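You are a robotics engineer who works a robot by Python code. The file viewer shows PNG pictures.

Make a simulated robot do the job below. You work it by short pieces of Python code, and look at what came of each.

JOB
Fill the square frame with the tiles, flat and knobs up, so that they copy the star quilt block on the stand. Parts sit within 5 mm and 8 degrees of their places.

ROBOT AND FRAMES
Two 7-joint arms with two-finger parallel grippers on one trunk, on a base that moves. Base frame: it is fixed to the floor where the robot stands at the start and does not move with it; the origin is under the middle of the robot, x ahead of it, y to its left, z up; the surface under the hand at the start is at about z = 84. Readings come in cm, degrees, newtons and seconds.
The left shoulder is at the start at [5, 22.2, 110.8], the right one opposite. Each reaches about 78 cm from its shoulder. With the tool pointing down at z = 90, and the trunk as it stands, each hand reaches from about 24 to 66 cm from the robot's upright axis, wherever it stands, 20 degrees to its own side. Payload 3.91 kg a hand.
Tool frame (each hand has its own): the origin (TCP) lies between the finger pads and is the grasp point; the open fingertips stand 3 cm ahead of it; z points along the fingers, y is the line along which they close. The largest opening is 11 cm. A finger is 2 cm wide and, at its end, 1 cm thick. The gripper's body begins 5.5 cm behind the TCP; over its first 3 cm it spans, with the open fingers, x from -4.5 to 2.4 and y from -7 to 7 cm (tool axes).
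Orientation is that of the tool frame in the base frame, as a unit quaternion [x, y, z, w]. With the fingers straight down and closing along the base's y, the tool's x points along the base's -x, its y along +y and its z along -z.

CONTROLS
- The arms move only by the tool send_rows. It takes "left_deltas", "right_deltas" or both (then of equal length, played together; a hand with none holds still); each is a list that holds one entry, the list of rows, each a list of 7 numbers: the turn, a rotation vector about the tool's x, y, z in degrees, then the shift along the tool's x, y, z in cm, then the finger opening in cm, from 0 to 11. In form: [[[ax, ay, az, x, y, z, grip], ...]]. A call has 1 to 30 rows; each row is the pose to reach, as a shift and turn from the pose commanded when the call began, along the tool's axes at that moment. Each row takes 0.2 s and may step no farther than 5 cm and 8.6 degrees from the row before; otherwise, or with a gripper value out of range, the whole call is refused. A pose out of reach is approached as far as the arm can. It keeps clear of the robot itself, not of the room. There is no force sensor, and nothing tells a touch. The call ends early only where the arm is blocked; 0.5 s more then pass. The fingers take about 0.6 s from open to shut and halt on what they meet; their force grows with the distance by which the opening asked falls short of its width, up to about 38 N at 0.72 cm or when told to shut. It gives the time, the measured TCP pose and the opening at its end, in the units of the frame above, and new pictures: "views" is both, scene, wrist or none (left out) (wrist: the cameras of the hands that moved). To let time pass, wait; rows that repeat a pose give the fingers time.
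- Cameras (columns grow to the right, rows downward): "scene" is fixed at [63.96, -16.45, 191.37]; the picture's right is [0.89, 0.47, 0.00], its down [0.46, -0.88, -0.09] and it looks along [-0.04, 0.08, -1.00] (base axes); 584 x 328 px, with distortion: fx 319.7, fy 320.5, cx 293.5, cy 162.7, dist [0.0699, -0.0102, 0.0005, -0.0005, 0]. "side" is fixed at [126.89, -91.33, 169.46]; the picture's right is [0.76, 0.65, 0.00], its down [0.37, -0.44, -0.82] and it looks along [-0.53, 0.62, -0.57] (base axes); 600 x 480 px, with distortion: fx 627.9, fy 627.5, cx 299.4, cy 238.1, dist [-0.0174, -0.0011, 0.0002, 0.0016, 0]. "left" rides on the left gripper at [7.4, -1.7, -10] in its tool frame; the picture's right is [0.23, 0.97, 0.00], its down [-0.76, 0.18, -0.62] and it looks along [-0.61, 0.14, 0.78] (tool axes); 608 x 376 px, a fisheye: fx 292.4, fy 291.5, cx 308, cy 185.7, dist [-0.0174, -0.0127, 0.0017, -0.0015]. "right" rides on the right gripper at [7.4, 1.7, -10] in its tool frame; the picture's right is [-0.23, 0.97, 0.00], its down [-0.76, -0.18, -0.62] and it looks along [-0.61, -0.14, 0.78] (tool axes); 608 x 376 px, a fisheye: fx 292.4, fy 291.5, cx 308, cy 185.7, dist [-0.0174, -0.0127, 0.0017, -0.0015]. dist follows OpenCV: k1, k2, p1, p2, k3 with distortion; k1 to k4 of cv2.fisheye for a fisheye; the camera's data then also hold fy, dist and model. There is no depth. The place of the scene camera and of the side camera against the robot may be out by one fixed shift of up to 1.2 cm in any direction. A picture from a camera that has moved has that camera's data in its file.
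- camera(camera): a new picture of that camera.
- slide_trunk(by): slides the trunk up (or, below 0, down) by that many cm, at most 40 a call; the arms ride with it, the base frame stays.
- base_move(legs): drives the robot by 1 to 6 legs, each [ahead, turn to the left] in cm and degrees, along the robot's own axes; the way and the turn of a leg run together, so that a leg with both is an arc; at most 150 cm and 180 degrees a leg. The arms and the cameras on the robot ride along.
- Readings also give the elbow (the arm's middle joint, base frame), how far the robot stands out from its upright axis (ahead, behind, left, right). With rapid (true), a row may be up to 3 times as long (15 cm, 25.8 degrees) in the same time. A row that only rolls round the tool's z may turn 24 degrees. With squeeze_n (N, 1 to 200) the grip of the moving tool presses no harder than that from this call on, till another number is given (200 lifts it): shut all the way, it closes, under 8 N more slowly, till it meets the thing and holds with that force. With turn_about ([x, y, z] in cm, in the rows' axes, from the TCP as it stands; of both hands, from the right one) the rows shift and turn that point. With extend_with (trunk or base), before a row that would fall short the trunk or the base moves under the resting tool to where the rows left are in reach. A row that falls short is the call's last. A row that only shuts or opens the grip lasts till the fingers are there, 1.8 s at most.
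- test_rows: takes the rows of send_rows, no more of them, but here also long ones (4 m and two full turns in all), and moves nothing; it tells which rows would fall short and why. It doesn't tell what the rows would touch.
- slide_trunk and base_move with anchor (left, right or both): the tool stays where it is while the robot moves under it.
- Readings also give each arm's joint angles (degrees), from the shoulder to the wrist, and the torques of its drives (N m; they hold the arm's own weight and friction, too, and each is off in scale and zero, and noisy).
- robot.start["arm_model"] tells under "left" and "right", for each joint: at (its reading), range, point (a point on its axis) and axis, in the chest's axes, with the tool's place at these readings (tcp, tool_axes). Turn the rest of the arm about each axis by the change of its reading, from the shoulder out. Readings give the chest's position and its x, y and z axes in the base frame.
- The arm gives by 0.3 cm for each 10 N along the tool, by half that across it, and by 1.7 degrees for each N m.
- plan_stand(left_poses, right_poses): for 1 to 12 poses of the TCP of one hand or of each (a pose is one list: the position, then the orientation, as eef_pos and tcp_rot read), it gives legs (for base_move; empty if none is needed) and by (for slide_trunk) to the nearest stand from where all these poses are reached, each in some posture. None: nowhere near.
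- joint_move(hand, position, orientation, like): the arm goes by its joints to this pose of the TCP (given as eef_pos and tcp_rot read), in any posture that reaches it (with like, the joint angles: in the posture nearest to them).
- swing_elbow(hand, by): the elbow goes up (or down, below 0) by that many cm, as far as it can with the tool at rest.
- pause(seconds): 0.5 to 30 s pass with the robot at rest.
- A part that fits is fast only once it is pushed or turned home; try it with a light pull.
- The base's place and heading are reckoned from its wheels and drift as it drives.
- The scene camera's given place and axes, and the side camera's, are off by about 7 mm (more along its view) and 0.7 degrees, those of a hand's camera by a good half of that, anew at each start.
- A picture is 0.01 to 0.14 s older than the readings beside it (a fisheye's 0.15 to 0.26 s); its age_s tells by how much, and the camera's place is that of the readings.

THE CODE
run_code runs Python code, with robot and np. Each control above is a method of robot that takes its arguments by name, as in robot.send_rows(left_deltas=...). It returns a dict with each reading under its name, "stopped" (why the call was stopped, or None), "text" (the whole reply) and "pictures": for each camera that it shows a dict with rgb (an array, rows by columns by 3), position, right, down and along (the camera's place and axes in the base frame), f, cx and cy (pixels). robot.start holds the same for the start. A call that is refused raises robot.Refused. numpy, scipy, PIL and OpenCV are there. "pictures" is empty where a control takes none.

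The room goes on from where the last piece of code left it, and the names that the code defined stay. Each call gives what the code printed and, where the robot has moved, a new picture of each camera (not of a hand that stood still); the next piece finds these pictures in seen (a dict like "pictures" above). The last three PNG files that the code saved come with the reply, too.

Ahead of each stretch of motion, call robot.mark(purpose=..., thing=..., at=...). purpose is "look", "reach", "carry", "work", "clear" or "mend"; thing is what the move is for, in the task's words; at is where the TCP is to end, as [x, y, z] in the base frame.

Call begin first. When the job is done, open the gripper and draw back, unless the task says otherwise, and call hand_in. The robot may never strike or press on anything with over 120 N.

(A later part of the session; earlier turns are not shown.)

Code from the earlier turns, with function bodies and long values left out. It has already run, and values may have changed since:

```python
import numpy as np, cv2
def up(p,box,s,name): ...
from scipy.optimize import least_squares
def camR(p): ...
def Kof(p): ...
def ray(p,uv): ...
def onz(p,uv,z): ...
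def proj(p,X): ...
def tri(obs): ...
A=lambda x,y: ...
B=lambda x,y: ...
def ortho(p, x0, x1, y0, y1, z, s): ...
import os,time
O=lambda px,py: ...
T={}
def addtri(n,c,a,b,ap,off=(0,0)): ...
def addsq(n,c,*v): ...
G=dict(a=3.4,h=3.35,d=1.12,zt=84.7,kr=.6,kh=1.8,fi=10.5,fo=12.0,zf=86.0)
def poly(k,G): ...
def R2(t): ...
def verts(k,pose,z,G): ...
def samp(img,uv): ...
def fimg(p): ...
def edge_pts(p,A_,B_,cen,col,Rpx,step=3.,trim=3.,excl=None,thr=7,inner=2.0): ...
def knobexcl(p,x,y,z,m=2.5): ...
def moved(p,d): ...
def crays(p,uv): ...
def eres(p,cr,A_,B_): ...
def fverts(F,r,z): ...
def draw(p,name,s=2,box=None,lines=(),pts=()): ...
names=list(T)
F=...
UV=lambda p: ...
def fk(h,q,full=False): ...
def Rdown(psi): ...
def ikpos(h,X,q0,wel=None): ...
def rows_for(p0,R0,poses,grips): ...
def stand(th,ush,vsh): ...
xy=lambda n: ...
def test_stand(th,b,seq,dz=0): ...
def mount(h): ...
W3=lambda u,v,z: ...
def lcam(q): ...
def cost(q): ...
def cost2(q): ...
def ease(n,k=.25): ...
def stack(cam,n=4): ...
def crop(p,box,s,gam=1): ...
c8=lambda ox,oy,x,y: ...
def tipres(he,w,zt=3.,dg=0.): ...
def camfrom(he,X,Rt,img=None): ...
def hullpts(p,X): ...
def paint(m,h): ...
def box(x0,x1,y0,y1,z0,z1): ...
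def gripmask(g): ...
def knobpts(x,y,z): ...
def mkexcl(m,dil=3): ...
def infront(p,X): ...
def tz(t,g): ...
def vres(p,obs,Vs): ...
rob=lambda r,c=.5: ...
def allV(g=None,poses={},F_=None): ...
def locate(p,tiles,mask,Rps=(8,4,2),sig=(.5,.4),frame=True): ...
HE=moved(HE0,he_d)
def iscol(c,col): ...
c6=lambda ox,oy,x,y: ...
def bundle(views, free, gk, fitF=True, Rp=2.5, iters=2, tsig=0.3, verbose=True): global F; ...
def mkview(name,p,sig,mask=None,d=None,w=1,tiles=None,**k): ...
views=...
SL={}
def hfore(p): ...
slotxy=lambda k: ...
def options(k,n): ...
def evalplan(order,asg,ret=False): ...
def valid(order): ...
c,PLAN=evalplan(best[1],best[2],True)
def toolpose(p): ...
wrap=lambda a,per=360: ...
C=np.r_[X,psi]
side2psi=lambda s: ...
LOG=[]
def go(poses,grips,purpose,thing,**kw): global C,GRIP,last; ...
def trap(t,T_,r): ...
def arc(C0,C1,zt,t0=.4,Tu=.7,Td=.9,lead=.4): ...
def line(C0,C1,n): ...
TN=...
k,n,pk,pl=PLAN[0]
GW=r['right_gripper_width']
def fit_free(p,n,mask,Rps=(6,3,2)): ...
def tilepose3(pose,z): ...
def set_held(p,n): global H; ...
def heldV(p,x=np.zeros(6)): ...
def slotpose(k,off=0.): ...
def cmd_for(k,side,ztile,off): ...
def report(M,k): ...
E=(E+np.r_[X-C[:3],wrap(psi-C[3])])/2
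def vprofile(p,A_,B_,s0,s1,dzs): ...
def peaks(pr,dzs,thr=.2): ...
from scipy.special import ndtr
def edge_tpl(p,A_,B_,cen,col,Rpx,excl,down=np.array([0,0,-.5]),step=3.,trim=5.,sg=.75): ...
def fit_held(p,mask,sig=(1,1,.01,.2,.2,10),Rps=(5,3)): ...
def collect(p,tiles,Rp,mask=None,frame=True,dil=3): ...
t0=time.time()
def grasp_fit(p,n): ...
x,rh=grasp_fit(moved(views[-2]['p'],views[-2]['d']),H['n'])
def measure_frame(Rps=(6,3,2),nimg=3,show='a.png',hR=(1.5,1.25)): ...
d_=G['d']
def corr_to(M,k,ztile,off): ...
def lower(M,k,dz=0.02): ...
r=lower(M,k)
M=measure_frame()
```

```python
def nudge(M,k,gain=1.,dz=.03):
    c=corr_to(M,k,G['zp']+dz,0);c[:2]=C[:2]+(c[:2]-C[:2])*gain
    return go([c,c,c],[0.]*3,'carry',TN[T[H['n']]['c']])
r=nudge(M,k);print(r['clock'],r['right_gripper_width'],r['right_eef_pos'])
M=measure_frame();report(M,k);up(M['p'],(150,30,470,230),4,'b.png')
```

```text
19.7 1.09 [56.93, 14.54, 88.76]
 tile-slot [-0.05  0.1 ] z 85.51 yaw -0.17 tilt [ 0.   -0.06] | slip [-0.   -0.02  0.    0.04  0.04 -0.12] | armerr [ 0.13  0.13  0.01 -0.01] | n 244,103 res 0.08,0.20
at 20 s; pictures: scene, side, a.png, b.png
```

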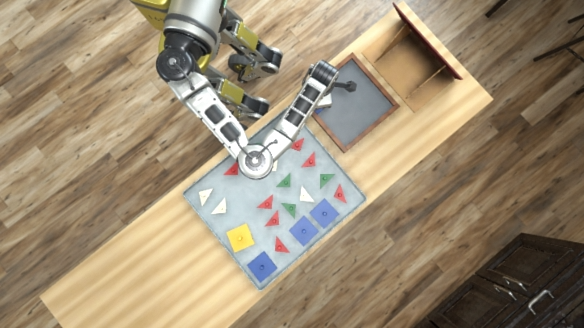

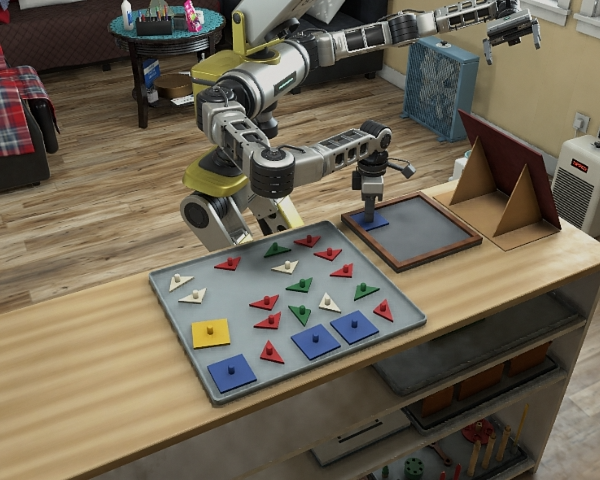

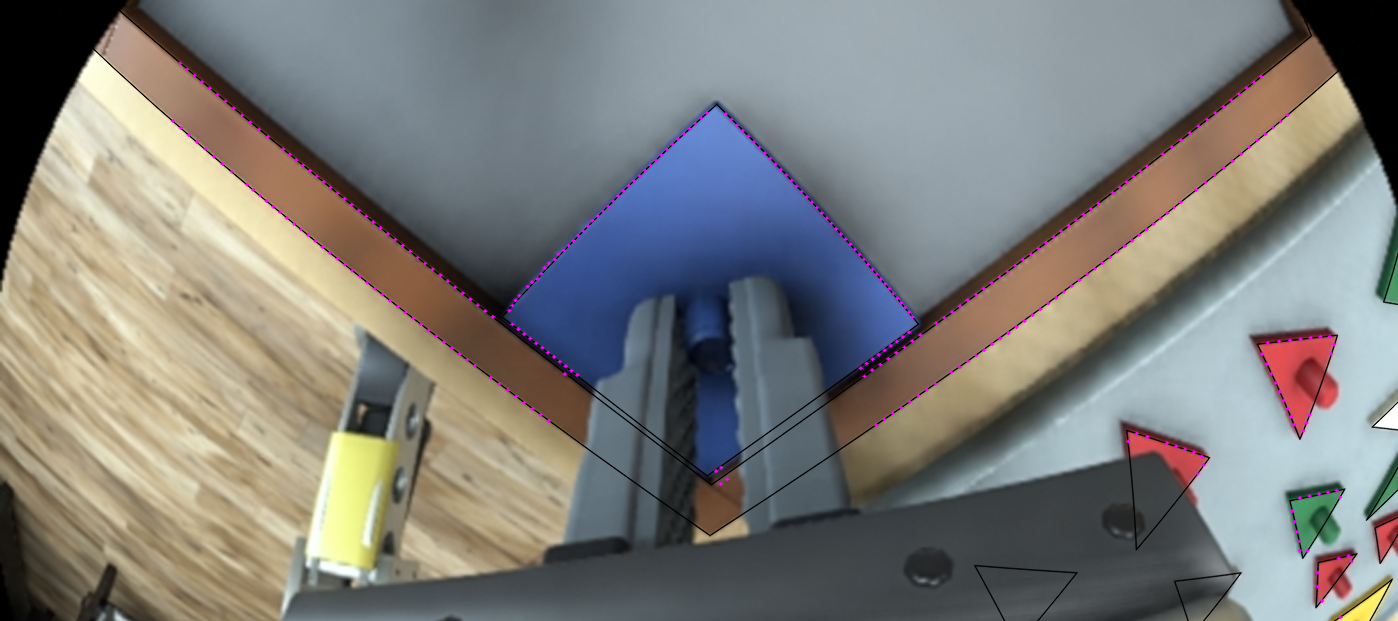

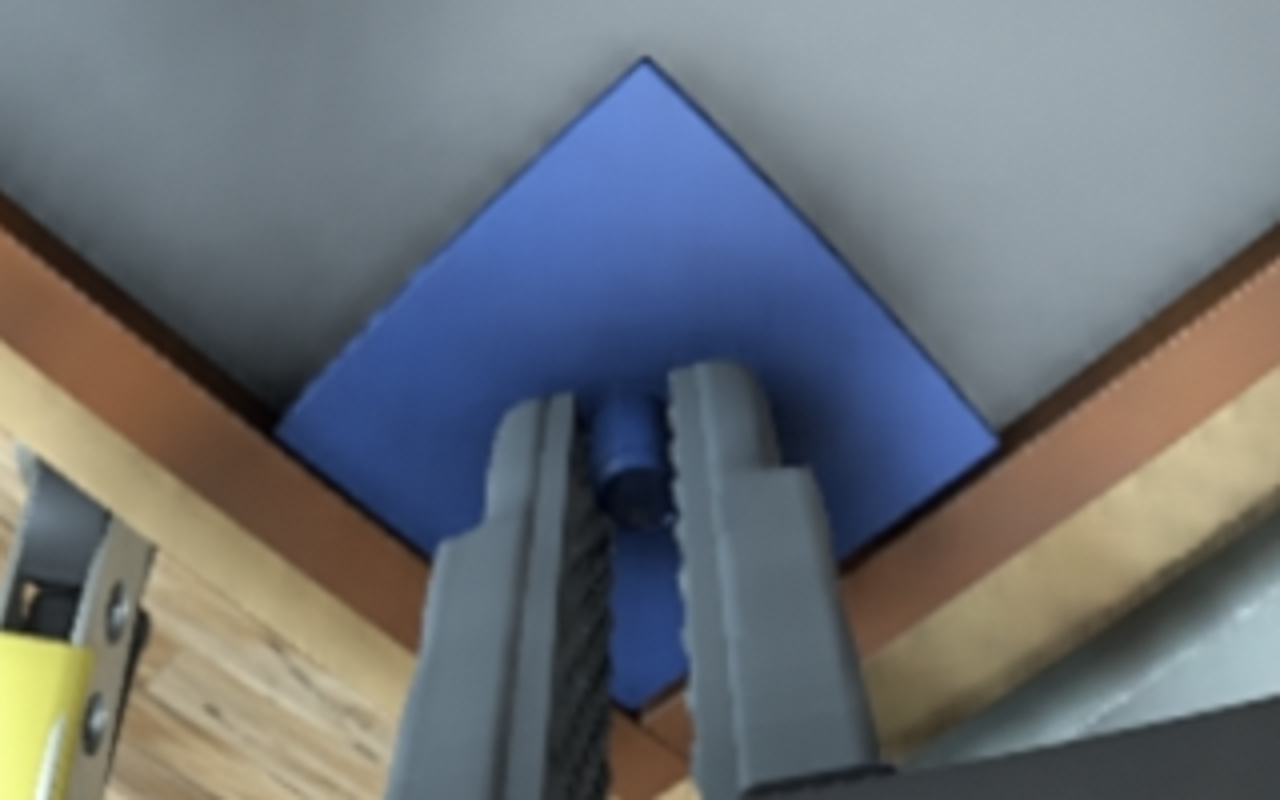

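```python
def log(tag,M=None,p=None):
    X,psi,tl=toolpose(p if M is None else M['p']);LOG.append(dict(tag=tag,C=C.copy(),X=np.r_[X,psi],tilt=tl,q=last['right_joint angles'],tq=last['right_joint torques'],chest=last['chest position'],npath=len(PATH)))
PATH=[C.copy()];_go=go
def go(poses,*a,**kw):
    r=_go(poses,*a,**kw);PATH.extend([np.array(q) for q in poses]);return r
log('n1',M);print(last['right_joint angles'],last['right_joint torques'])
r=nudge(M,k,dz=.06);print(r['clock'],r['right_joint angles'],r['right_joint torques'])
M=measure_frame();report(M,k);log('n2',M);up(M['p'],(150,30,470,230),4,'b.png')
```

```text
[86.6, 39.7, -91.3, 110.8, -93.9, 87.4, 47.2] [7.07, -1.25, 3.65, 1.67, 0.17, 0.07, 0.0]
20.4 [86.6, 40.0, -91.3, 111.1, -93.9, 87.4, 47.1] [7.37, -0.05, 4.07, 0.93, 0.0, 0.28, 0.02]
 tile-slot [-0.05 -0.04] z 85.50 yaw -0.13 tilt [ 0.01 -0.12] | slip [-0.   -0.02 -0.    0.01  0.03 -0.13] | armerr [ 0.07  0.11 -0.07 -0.14] | n 239,102 res 0.07,0.18
at 20 s; pictures: scene, side, a.png, b.png
```

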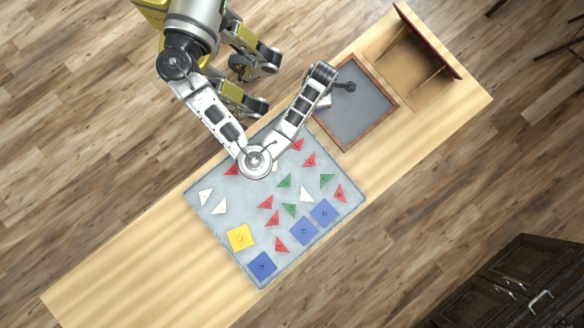

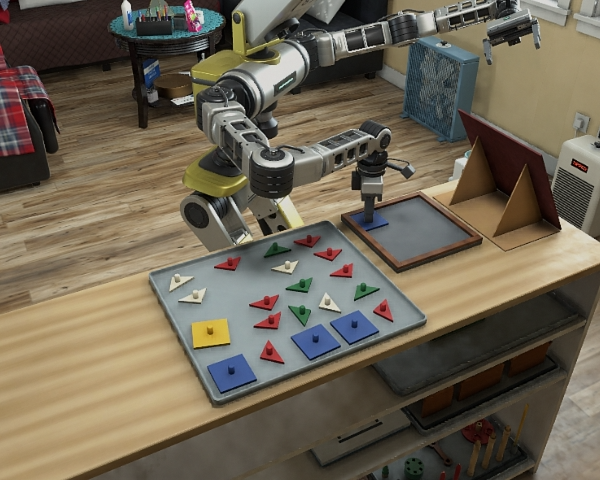

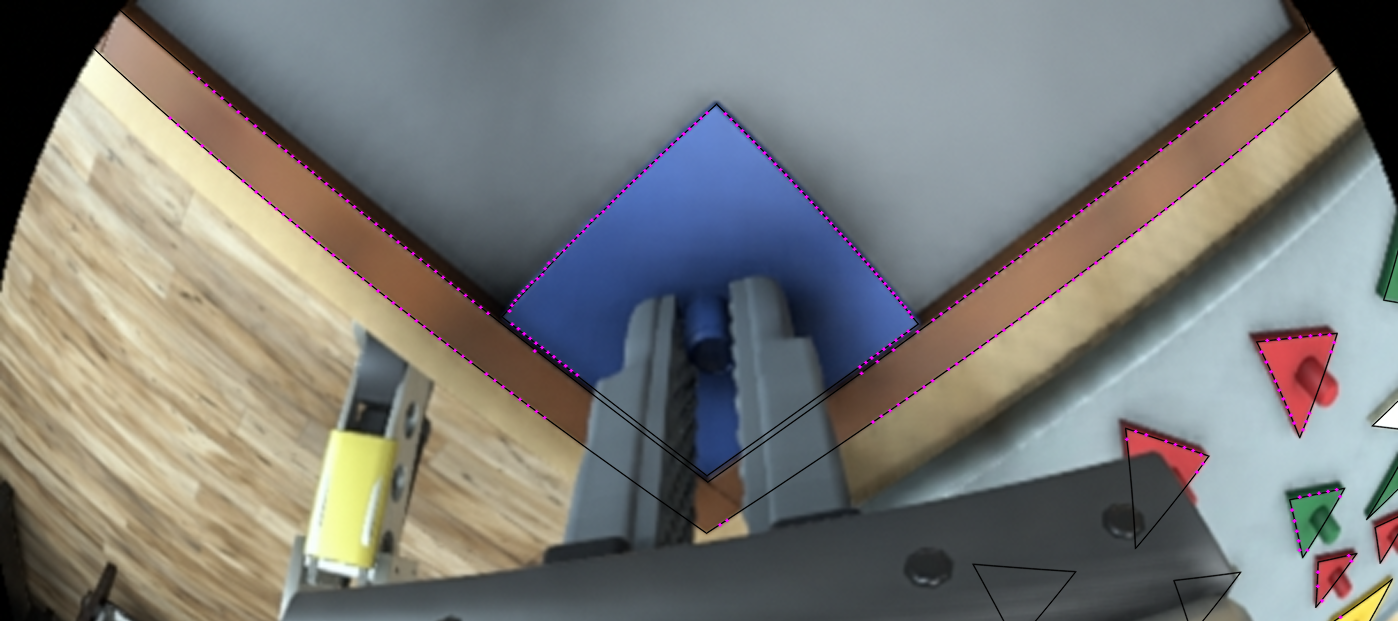

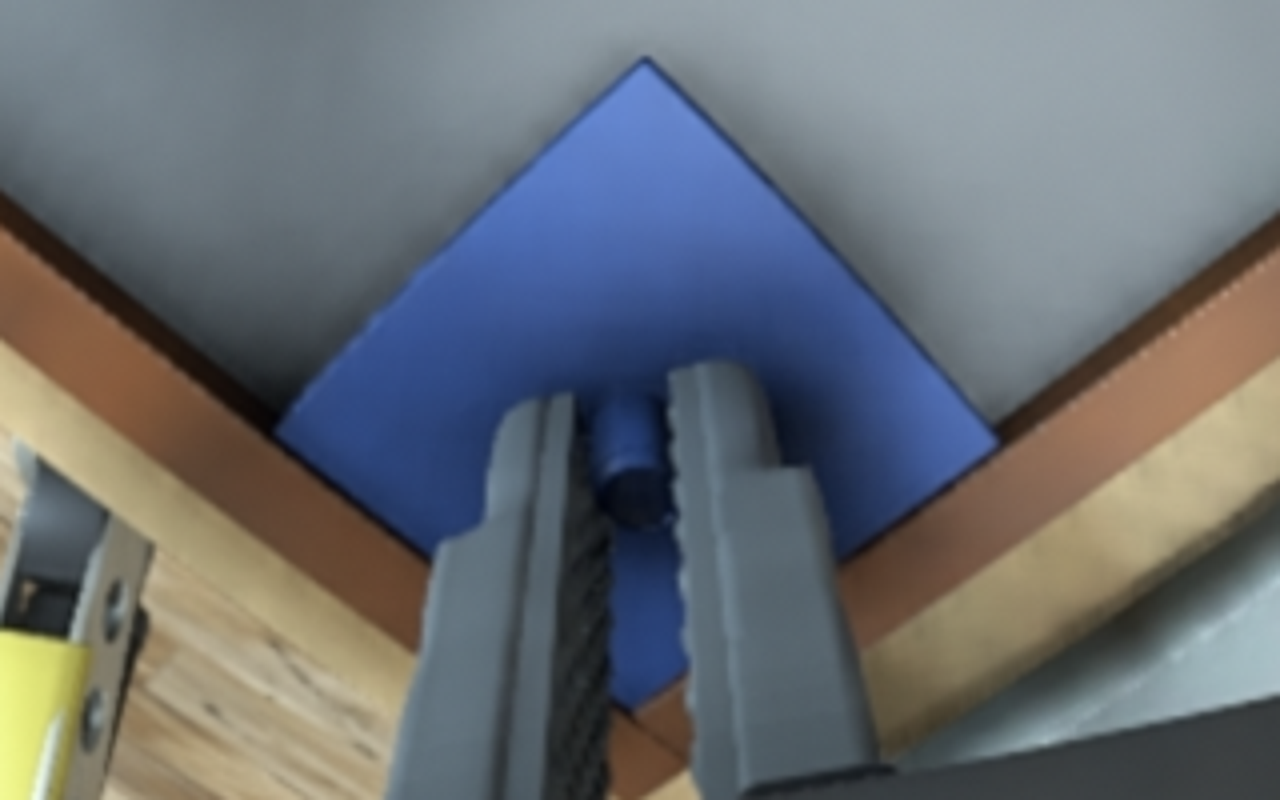

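```python
def joint_fit(p0_,tiles,free,mask,sig,Rps,frame=True,fsig=.15):
    d=np.zeros(6);ref={n:T[n]['pose'].copy() for n in free};Vs=allV()
    for Rp in Rps:
        obs=collect(moved(p0_,d),tiles,Rp,mask,frame)
        def f(x):
            for i,n in enumerate(free): Vs[n]=verts(T[n]['k'],x[6+3*i:9+3*i],tz(T[n],G),G)
            return np.r_[rob(vres(moved(p0_,x[:6]),obs,Vs),max(.4,Rp/4))/.8,x[:6]/sig,np.concatenate([(x[6+3*i:9+3*i]-ref[n])/[fsig,fsig,fsig/4] for i,n in enumerate(free)]+[np.zeros(0)])]
        x=least_squares(f,np.r_[d,np.concatenate([T[n]['pose'] for n in free]+[np.zeros(0)])],max_nfev=25).x;d=x[:6]
        for i,n in enumerate(free): T[n]['pose']=x[6+3*i:9+3*i].copy()
    p=moved(p0_,d);return p,d,obs,vres(p,obs,allV())
placed={}
def slot_err(k):
    n=placed[k];sp=slotpose(k);return np.r_[R2(-F[2])@(T[n]['pose'][:2]-sp[:2]),wrap(np.degrees(T[n]['pose'][2]-sp[2]),360 if T[n]['k']=='t' else 90)]
def release(M,k,show='b.png'):
    global GW
    n=H['n'];T[n]['pose']=np.r_[M['t'][:2],np.radians(M['yaw'])];T[n]['in']=True;placed[k]=n;e0=slot_err(k)
    ps=[C.copy()]+[C+[0,0,z,0] for z in (.6,1.8,2.9,3.3)]
    r=go(ps,[2.0]*5,'clear',TN[T[n]['c']]);GW=r['right_gripper_width']
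    im,_=stack('right',3);p0_=camfrom(HE,C[:3]+E[:3]-[0,0,.35],Rdown(C[3]+E[3]),im);gm=gripmask(GW)
    p,d,obs,res=locate(p0_,names,gm,(8,4),(.3,.25))
    p,d,obs,res=joint_fit(p,names,[n],gm,np.array([.2,.2,.2,.15,.15,.3]),(4,2))
    print(' released',k,'before',e0,'after',slot_err(k),'res',np.median(abs(res)).round(2),'own',np.median(abs(vres(p,[o for o in obs if o[0]==n],allV()))).round(2))
    if show: draw(p,show,2.3,(0,0,608,270),[w for q,w in allV().items() if infront(p,w.mean(0))],np.concatenate([o[3] for o in obs]))
    return p
def pick(n,side,show='c.png',dzg=3.45):
    global GW,E
    tgt=np.r_[T[n]['pose'][:2],G['zt']+dzg,side2psi(side)]-E
    ps=arc(C,tgt,92.4,t0=0.,Tu=.5,Td=.9,lead=.3)
    r=go(ps+[tgt],[2.5]*len(ps)+[0.],'reach',TN[T[n]['c']],squeeze_n=20);GW=r['right_gripper_width']
    im,_=stack('right',3);p0_=camfrom(HE,C[:3]+E[:3],Rdown(C[3]+E[3]),im);gm=gripmask(GW);old=T[n]['pose'].copy()
    p,d,obs,res=joint_fit(p0_,names,[n],gm,np.array([.2,.2,.15,.12,.12,.35]),(8,4,2),fsig=.2)
    set_held(p,n);log('g',p=p);X,psi,tl=toolpose(p);own=vres(p,[o for o in obs if o[0]==n],allV())
    print('picked',n,'w',GW,'dz',round(H['dz'],2),'dxy',H['dxy'],'moved',T[n]['pose'][:2]-old[:2],round(np.degrees(T[n]['pose'][2]-old[2]),1),'armerr',np.r_[X-C[:3],wrap(psi-C[3])],'tilt',tl,'res',len(res),np.median(abs(res)).round(2),'own',len(own),np.median(abs(own)).round(2),'q',np.round(r['right_joint angles']))
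    if show: draw(p,show,2.3,(0,0,608,270),[w for q,w in allV().items() if infront(p,w.mean(0))],np.concatenate([o[3] for o in obs]))
    assert .95<GW<1.25 and len(own)>20 and np.median(abs(own))<.3 and np.abs(H['dxy']).max()<.45
    return p
E=np.array([.1,-.03,.02,0.])
release(M,k)
k,n,pk,pl=PLAN[1];p=pick(n,pk)
```

```text
released B3 before [-0.05 -0.04 -0.13] after [-0.05 -0.01 -0.23] res 0.12 own 0.22
picked bD w 1.08 dz 3.52 dxy [ 0.14 -0.01] moved [ 0.05 -0.1 ] -0.1 armerr [ 0.28 -0.08  0.09  0.14] tilt [-0.12 -0.12] res 294 0.12 own 64 0.07 q [ 86.  57. -91.  56. -90.  86. -14.]
at 26 s; pictures: scene, right, side, b.png, c.png
```

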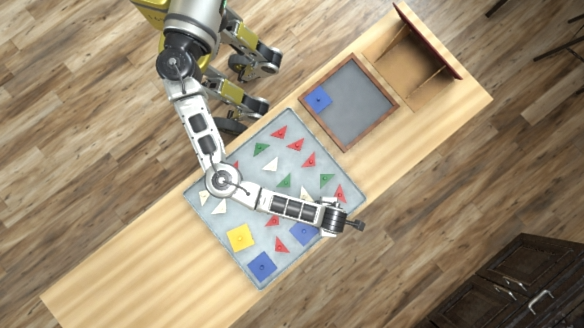

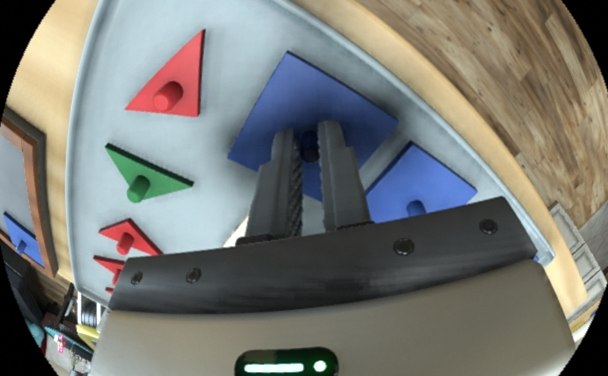

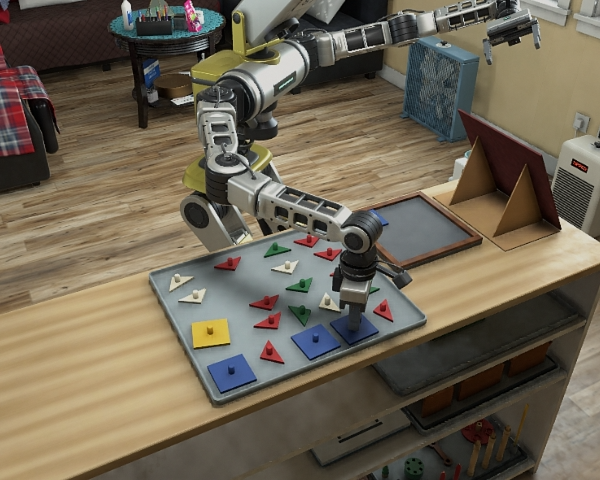

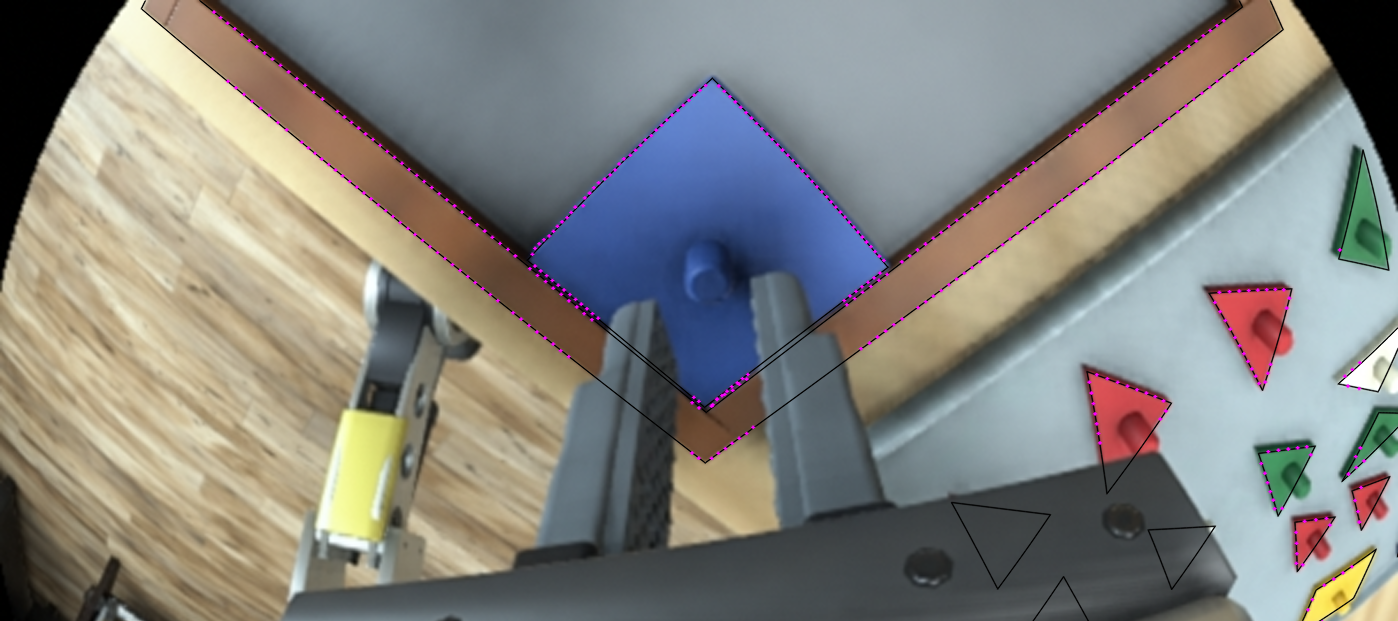

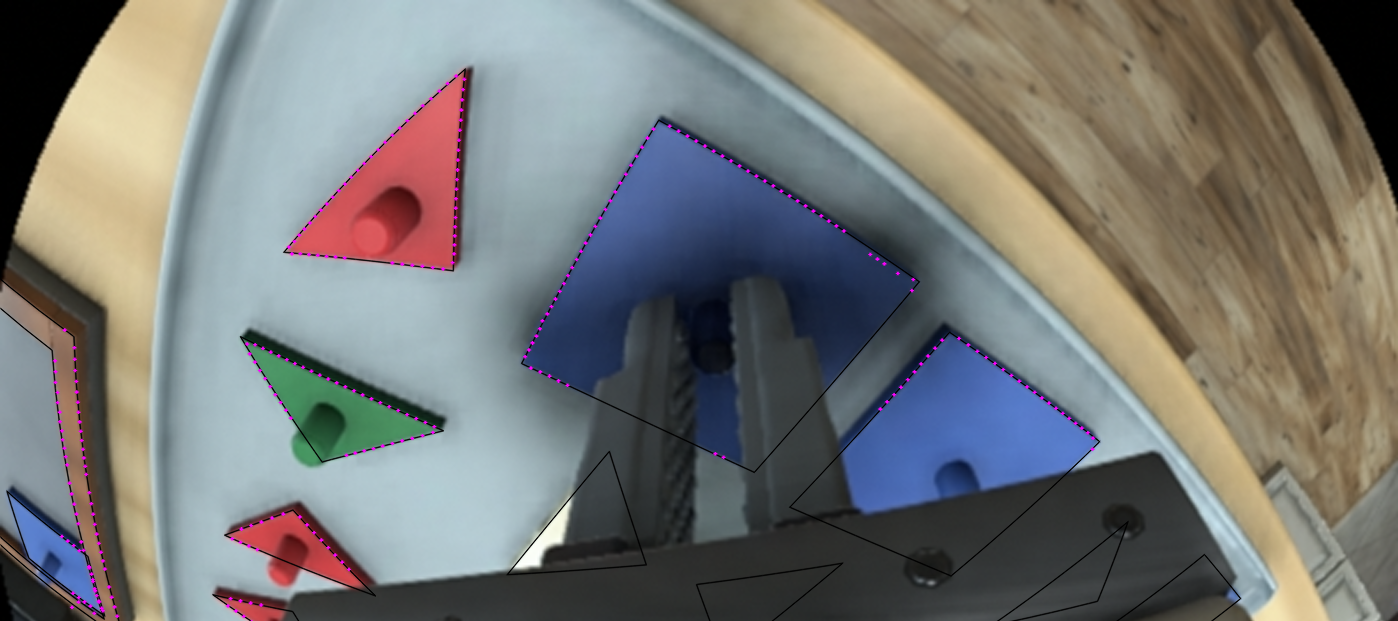

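```python
def iscol(c,col):
    r,g,b=c[...,0]+1,c[...,1]+1,c[...,2]+1
    if col=='r': return (r>1.55*g)&(r>1.45*b)&(r>60)&(b>.75*g)
    if col=='b': return (b>1.45*r)&(b>1.25*g)&(b>45)
    if col=='g': return (g>1.35*r)&(g>1.12*b)&(g>38)
    if col=='y': return (r>1.6*b)&(g>1.45*b)&(r>90)
    if col=='w': return ((r>b*1.01)&(r>100)&(g>.9*r)&(b>.7*r))|(c.min(-1)>238)
    if col=='f': return (r>1.15*g)&(g>1.02*b)&(r>70)&(g<.8*r)
def carry(k,side,hook=4.,off=1.2,show='a.png'):
    tgt=cmd_for(k,side,G['zf']+1.0,off)-E;hv=R2(F[2])@SL[k]['off']*hook
    ps=arc(C,tgt+np.r_[hv,0,0],92.6)
    for i,a in enumerate((1,.8,.45,.15)): ps[-4+i][:2]-=hv*(1-a)
    ps=ps+[tgt,tgt]
    r=go(ps,[0.]*len(ps),'carry',TN[T[H['n']]['c']]);assert r['right_gripper_width']>.95
    M=measure_frame((8,4,2),show=show);log('h',M);print('hover',k,end='');report(M,k);return M
M=carry(k,pl)
```

```text
hover B1 tile-slot [-0.23  0.28] z 86.76 yaw 0.02 tilt [-0.31 -0.03] | slip [-0.02 -0.01  0.   -0.   -0.   -0.16] | armerr [0.07 0.06 0.06 0.18] | n 244,96 res 0.15,0.12
at 29 s; pictures: scene, right, side, a.png
```

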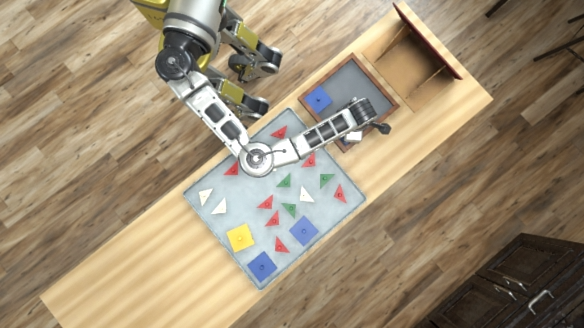

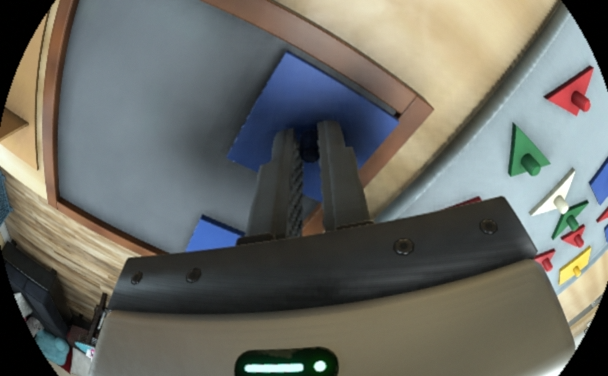

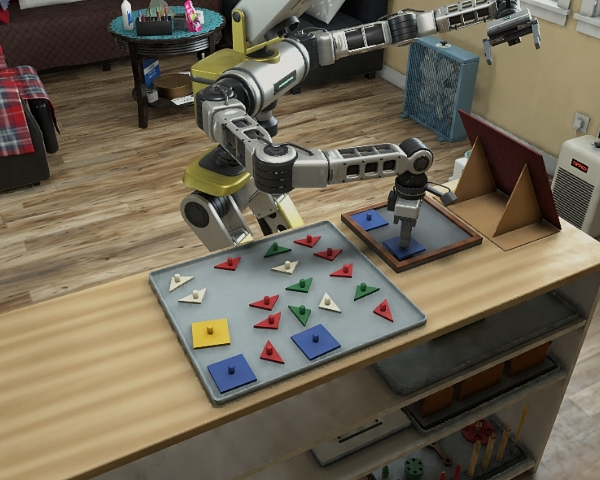

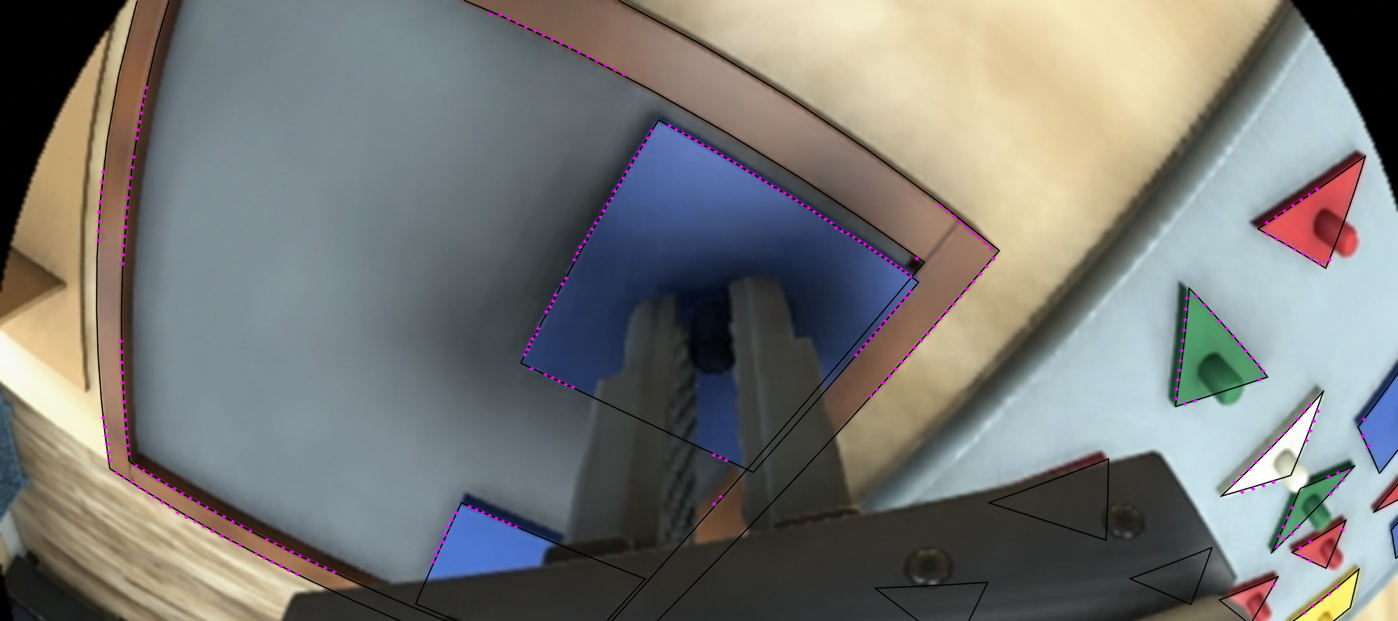

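```python
_isc2=iscol
def iscol(c,col):
    if col!='f': return _isc2(c,col)
    r,g,b=c[...,0]+1,c[...,1]+1,c[...,2]+1
    return (r>1.1*g)&((r-g)>.85*(g-b))&(g>.5*r)&(g>.95*b)&(r>65)
def addview(nm,M):
    views.append(mkview(nm,M['p0'],(.15,.2),M['mask'],M['d'],tiles=M['tiles']))
    gone=[H['n']]+list(placed.values())
    for v in views[:-1]: v['tiles']=[q for q in v['tiles'] if q not in gone or (v['name'][0]=='F' and q in placed.values())]
addview('F2',M)
fv=[v for v in views if v['name'] in('f1','F2','side','l0','r0')]
bundle(fv,[],['fi','fo','zf'],Rp=2,iters=1);G['zp']=G['zf']-.2
M=measure_frame();report(M,k)
```

```text
r0 [-0.05  0.08 -0.    0.05  0.05 -0.13] 389 0.1
l0 [ 0.11  0.03  0.17  0.24 -0.18 -0.3 ] 437 0.19
side [ 0.9  -0.65  0.09 -0.17 -0.13  0.33] 345 0.08
f1 [-0.06 -0.07  0.04  0.1  -0.12  0.27] 254 0.15
F2 [-0.08  0.08  0.06 -0.09 -0.35  0.12] 337 0.17
{'a': 3.453, 'h': 3.38, 'd': 1.39, 'zt': 84.933, 'kr': 0.62, 'kh': 1.55, 'fi': 10.565, 'fo': 11.971, 'zf': 85.735, 'zp': 85.523, 'th': 0.5} [66.56 19.16] -21.338288495941523
 tile-slot [-0.24  0.29] z 86.74 yaw 0.02 tilt [-0.25 -0.04] | slip [-0.01 -0.    0.   -0.   -0.   -0.15] | armerr [0.08 0.02 0.04 0.13] | n 341,96 res 0.17,0.10
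at 29 s; pictures: a.png
```

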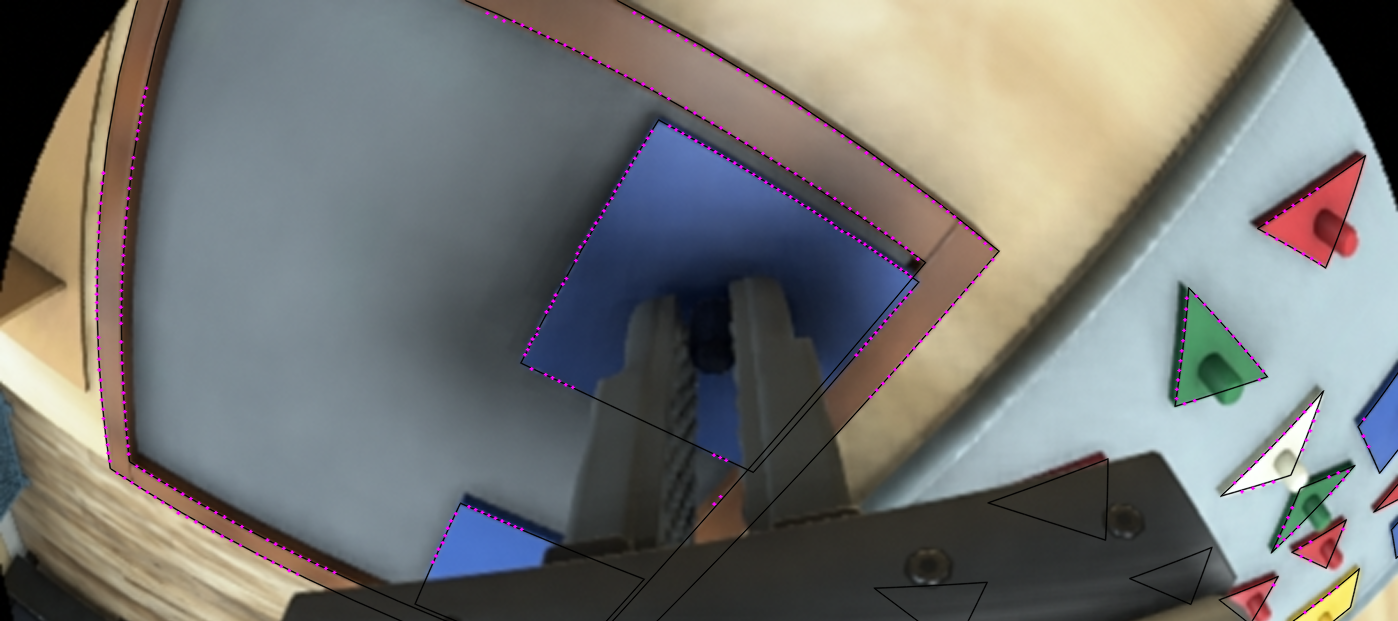

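```python
def measure_frame(Rps=(6,3,2),nimg=3,show='a.png',hR=(1.5,1.25)):
    im,_=stack('right',nimg);p0_=camfrom(HE,C[:3]+E[:3],Rdown(C[3]+E[3]),im);gm=gripmask(GW)
    x,oh,rh=fit_held(p0_,gm,(.1,.1,.005,.1,.1,1),hR);V,_,_=heldV(p0_,x);m=gm.copy();paint(m,hullpts(p0_,np.r_[V,V-[0,0,.5]]))
    tl=list(placed.values())
    p,d,obs,res=joint_fit(p0_,tl,[],m,np.array([.2,.2,.12,.12,.12,.3]),Rps);V,t,R_=heldV(p,x)
    if show: draw(p,show,2.3,(0,0,608,270),[w for q,w in allV().items() if q!=H['n'] and infront(p,w.mean(0))]+[V],np.concatenate([o[3] for o in obs+oh]))
    return dict(p=p,p0=p0_,d=d,obs=obs,res=res,x=x,rh=rh,t=t,yaw=np.degrees(np.arctan2(R_[1,0],R_[0,0])),R=R_,mask=m,tiles=tl)
M=measure_frame();e,ey=report(M,k)
assert abs(e[0]+.24)<.07 and abs(e[1]-.29)<.07
r=lower(M,k,.04);M=measure_frame();log('l',M);report(M,k);up(M['p'],(150,10,470,210),4,'b.png')
```

```text
tile-slot [-0.19  0.31] z 86.75 yaw 0.06 tilt [-0.06  0.03] | slip [-0.01 -0.01  0.   -0.   -0.   -0.15] | armerr [0.15 0.02 0.05 0.17] | n 252,95 res 0.21,0.11
 tile-slot [-0.04  0.01] z 85.66 yaw -0.05 tilt [ 0.06 -0.1 ] | slip [-0.01 -0.01 -0.   -0.02  0.02 -0.19] | armerr [0.12 0.04 0.14 0.15] | n 205,97 res 0.12,0.11
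at 31 s; pictures: scene, right, side, a.png, b.png
```

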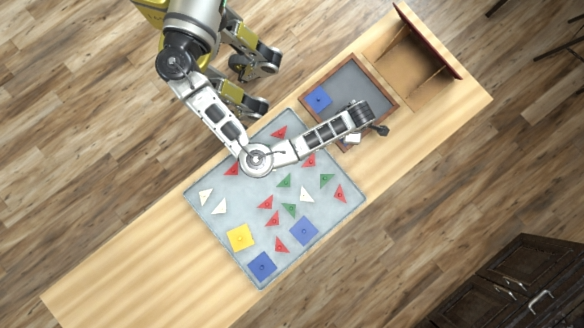

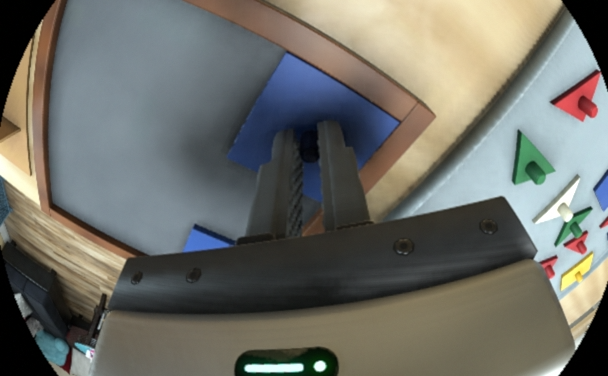

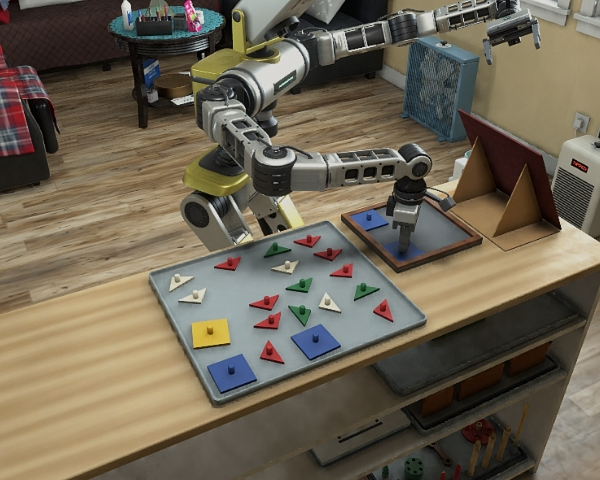

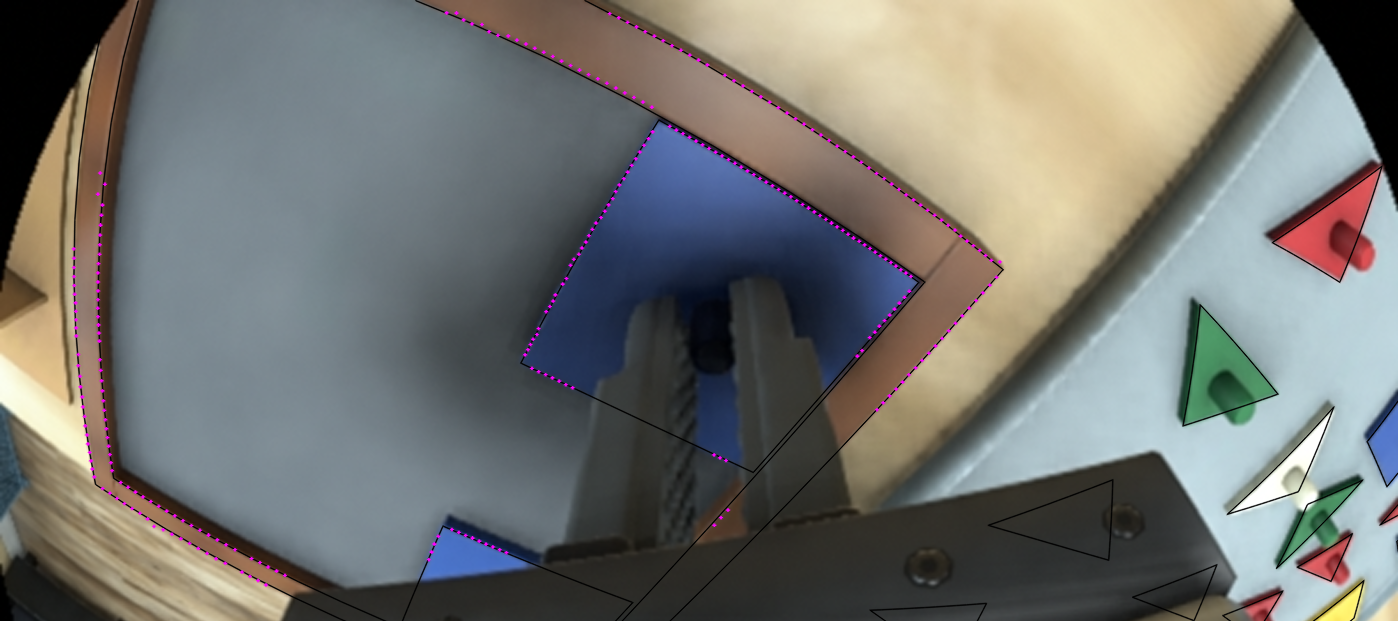

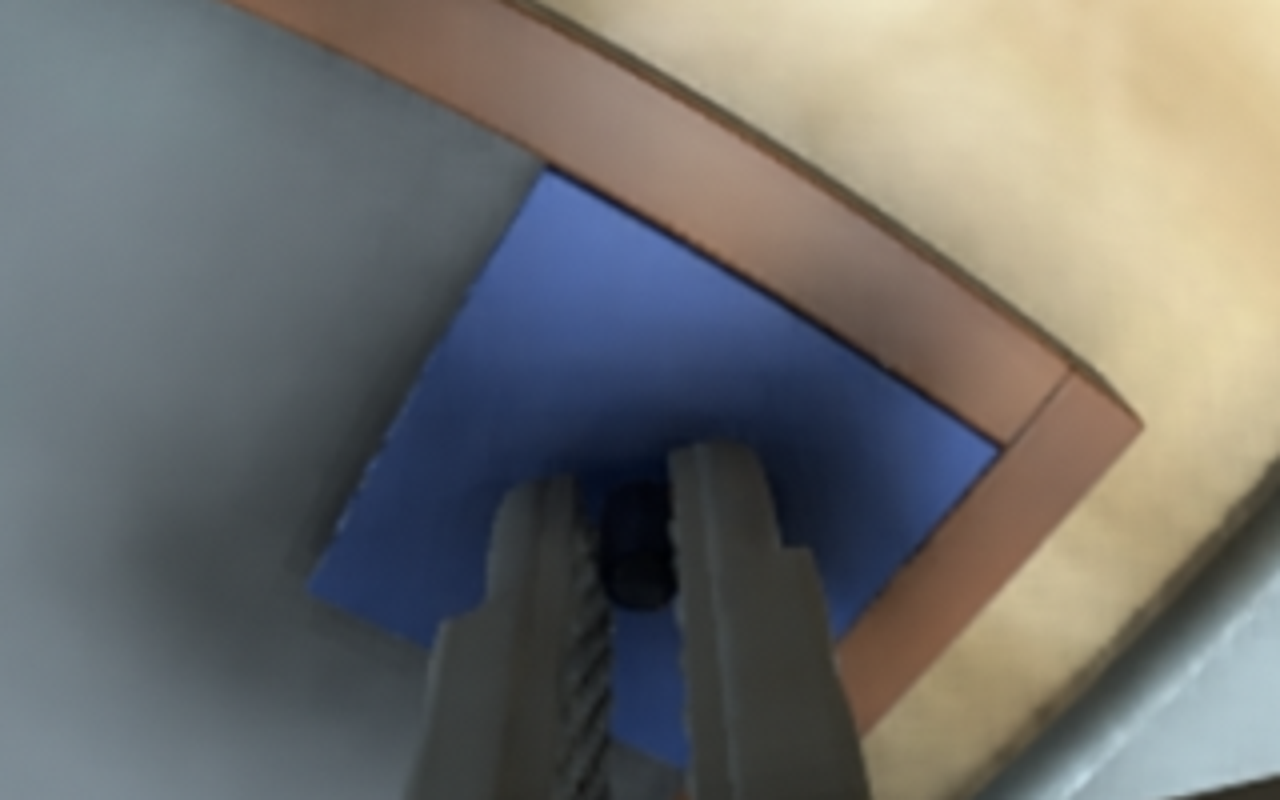

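```python
def release(M,k,show='b.png'):
    global GW
    n=H['n'];T[n]['pose']=np.r_[M['t'][:2],np.radians(M['yaw'])];T[n]['in']=True;placed[k]=n;e0=slot_err(k)
    dz=float(np.clip(M['t'][2]-G['zp'],0,.2));c0=C-[0,0,dz,0]
    pre=[c0] if dz>.06 else []
    if not pre: c0=C.copy()
    ps=pre+[c0]+[c0+[0,0,z,0] for z in (.6,1.8,2.9,3.3)]
    r=go(ps,[0.]*len(pre)+[2.0]*5,'clear',TN[T[n]['c']]);GW=r['right_gripper_width']
    im,_=stack('right',3);p0_=camfrom(HE,C[:3]+E[:3]-[0,0,.35],Rdown(C[3]+E[3]),im);gm=gripmask(GW);tl=list(placed.values())
    p,d,obs,res=joint_fit(p0_,tl,[],gm,np.array([.3,.3,.3,.15,.15,.3]),(8,4))
    p,d,obs,res=joint_fit(p,tl,[n],gm,np.array([.2,.2,.2,.15,.15,.3]),(4,2),fsig=.08)
    print(' released',k,'before',e0,'after',slot_err(k),'res',np.median(abs(res)).round(2),'own',np.median(abs(vres(p,[o for o in obs if o[0]==n],allV()))).round(2))
    if show: draw(p,show,2.3,(0,0,608,270),[w for q,w in allV().items() if infront(p,w.mean(0))],np.concatenate([o[3] for o in obs]))
    return p
E=np.array([.14,-.02,.05,.1])
release(M,k)
k,n,pk,pl=PLAN[2];p=pick(n,pk);M=carry(k,pl)
```

```text
released B1 before [-0.04  0.01 -0.05] after [-0.08  0.03 -0.05] res 0.18 own 0.18
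picked bB w 1.05 dz 3.26 dxy [ 0.09 -0.03] moved [ 0.04 -0.03] -0.1 armerr [ 0.28 -0.06 -0.14 -0.18] tilt [ 0.06 -0.22] res 302 0.13 own 78 0.06 q [ 87.  67. -92.  57. -88.  85.  -8.]
hover B0 tile-slot [-0.27 -0.21] z 86.71 yaw -0.38 tilt [0.22 0.17] | slip [ 0.  0.  0.  0. -0.  0.] | armerr [ 0.06 -0.    0.02 -0.28] | n 294,100 res 0.26,0.10
at 41 s; pictures: scene, right, side, b.png, c.png, a.png
```

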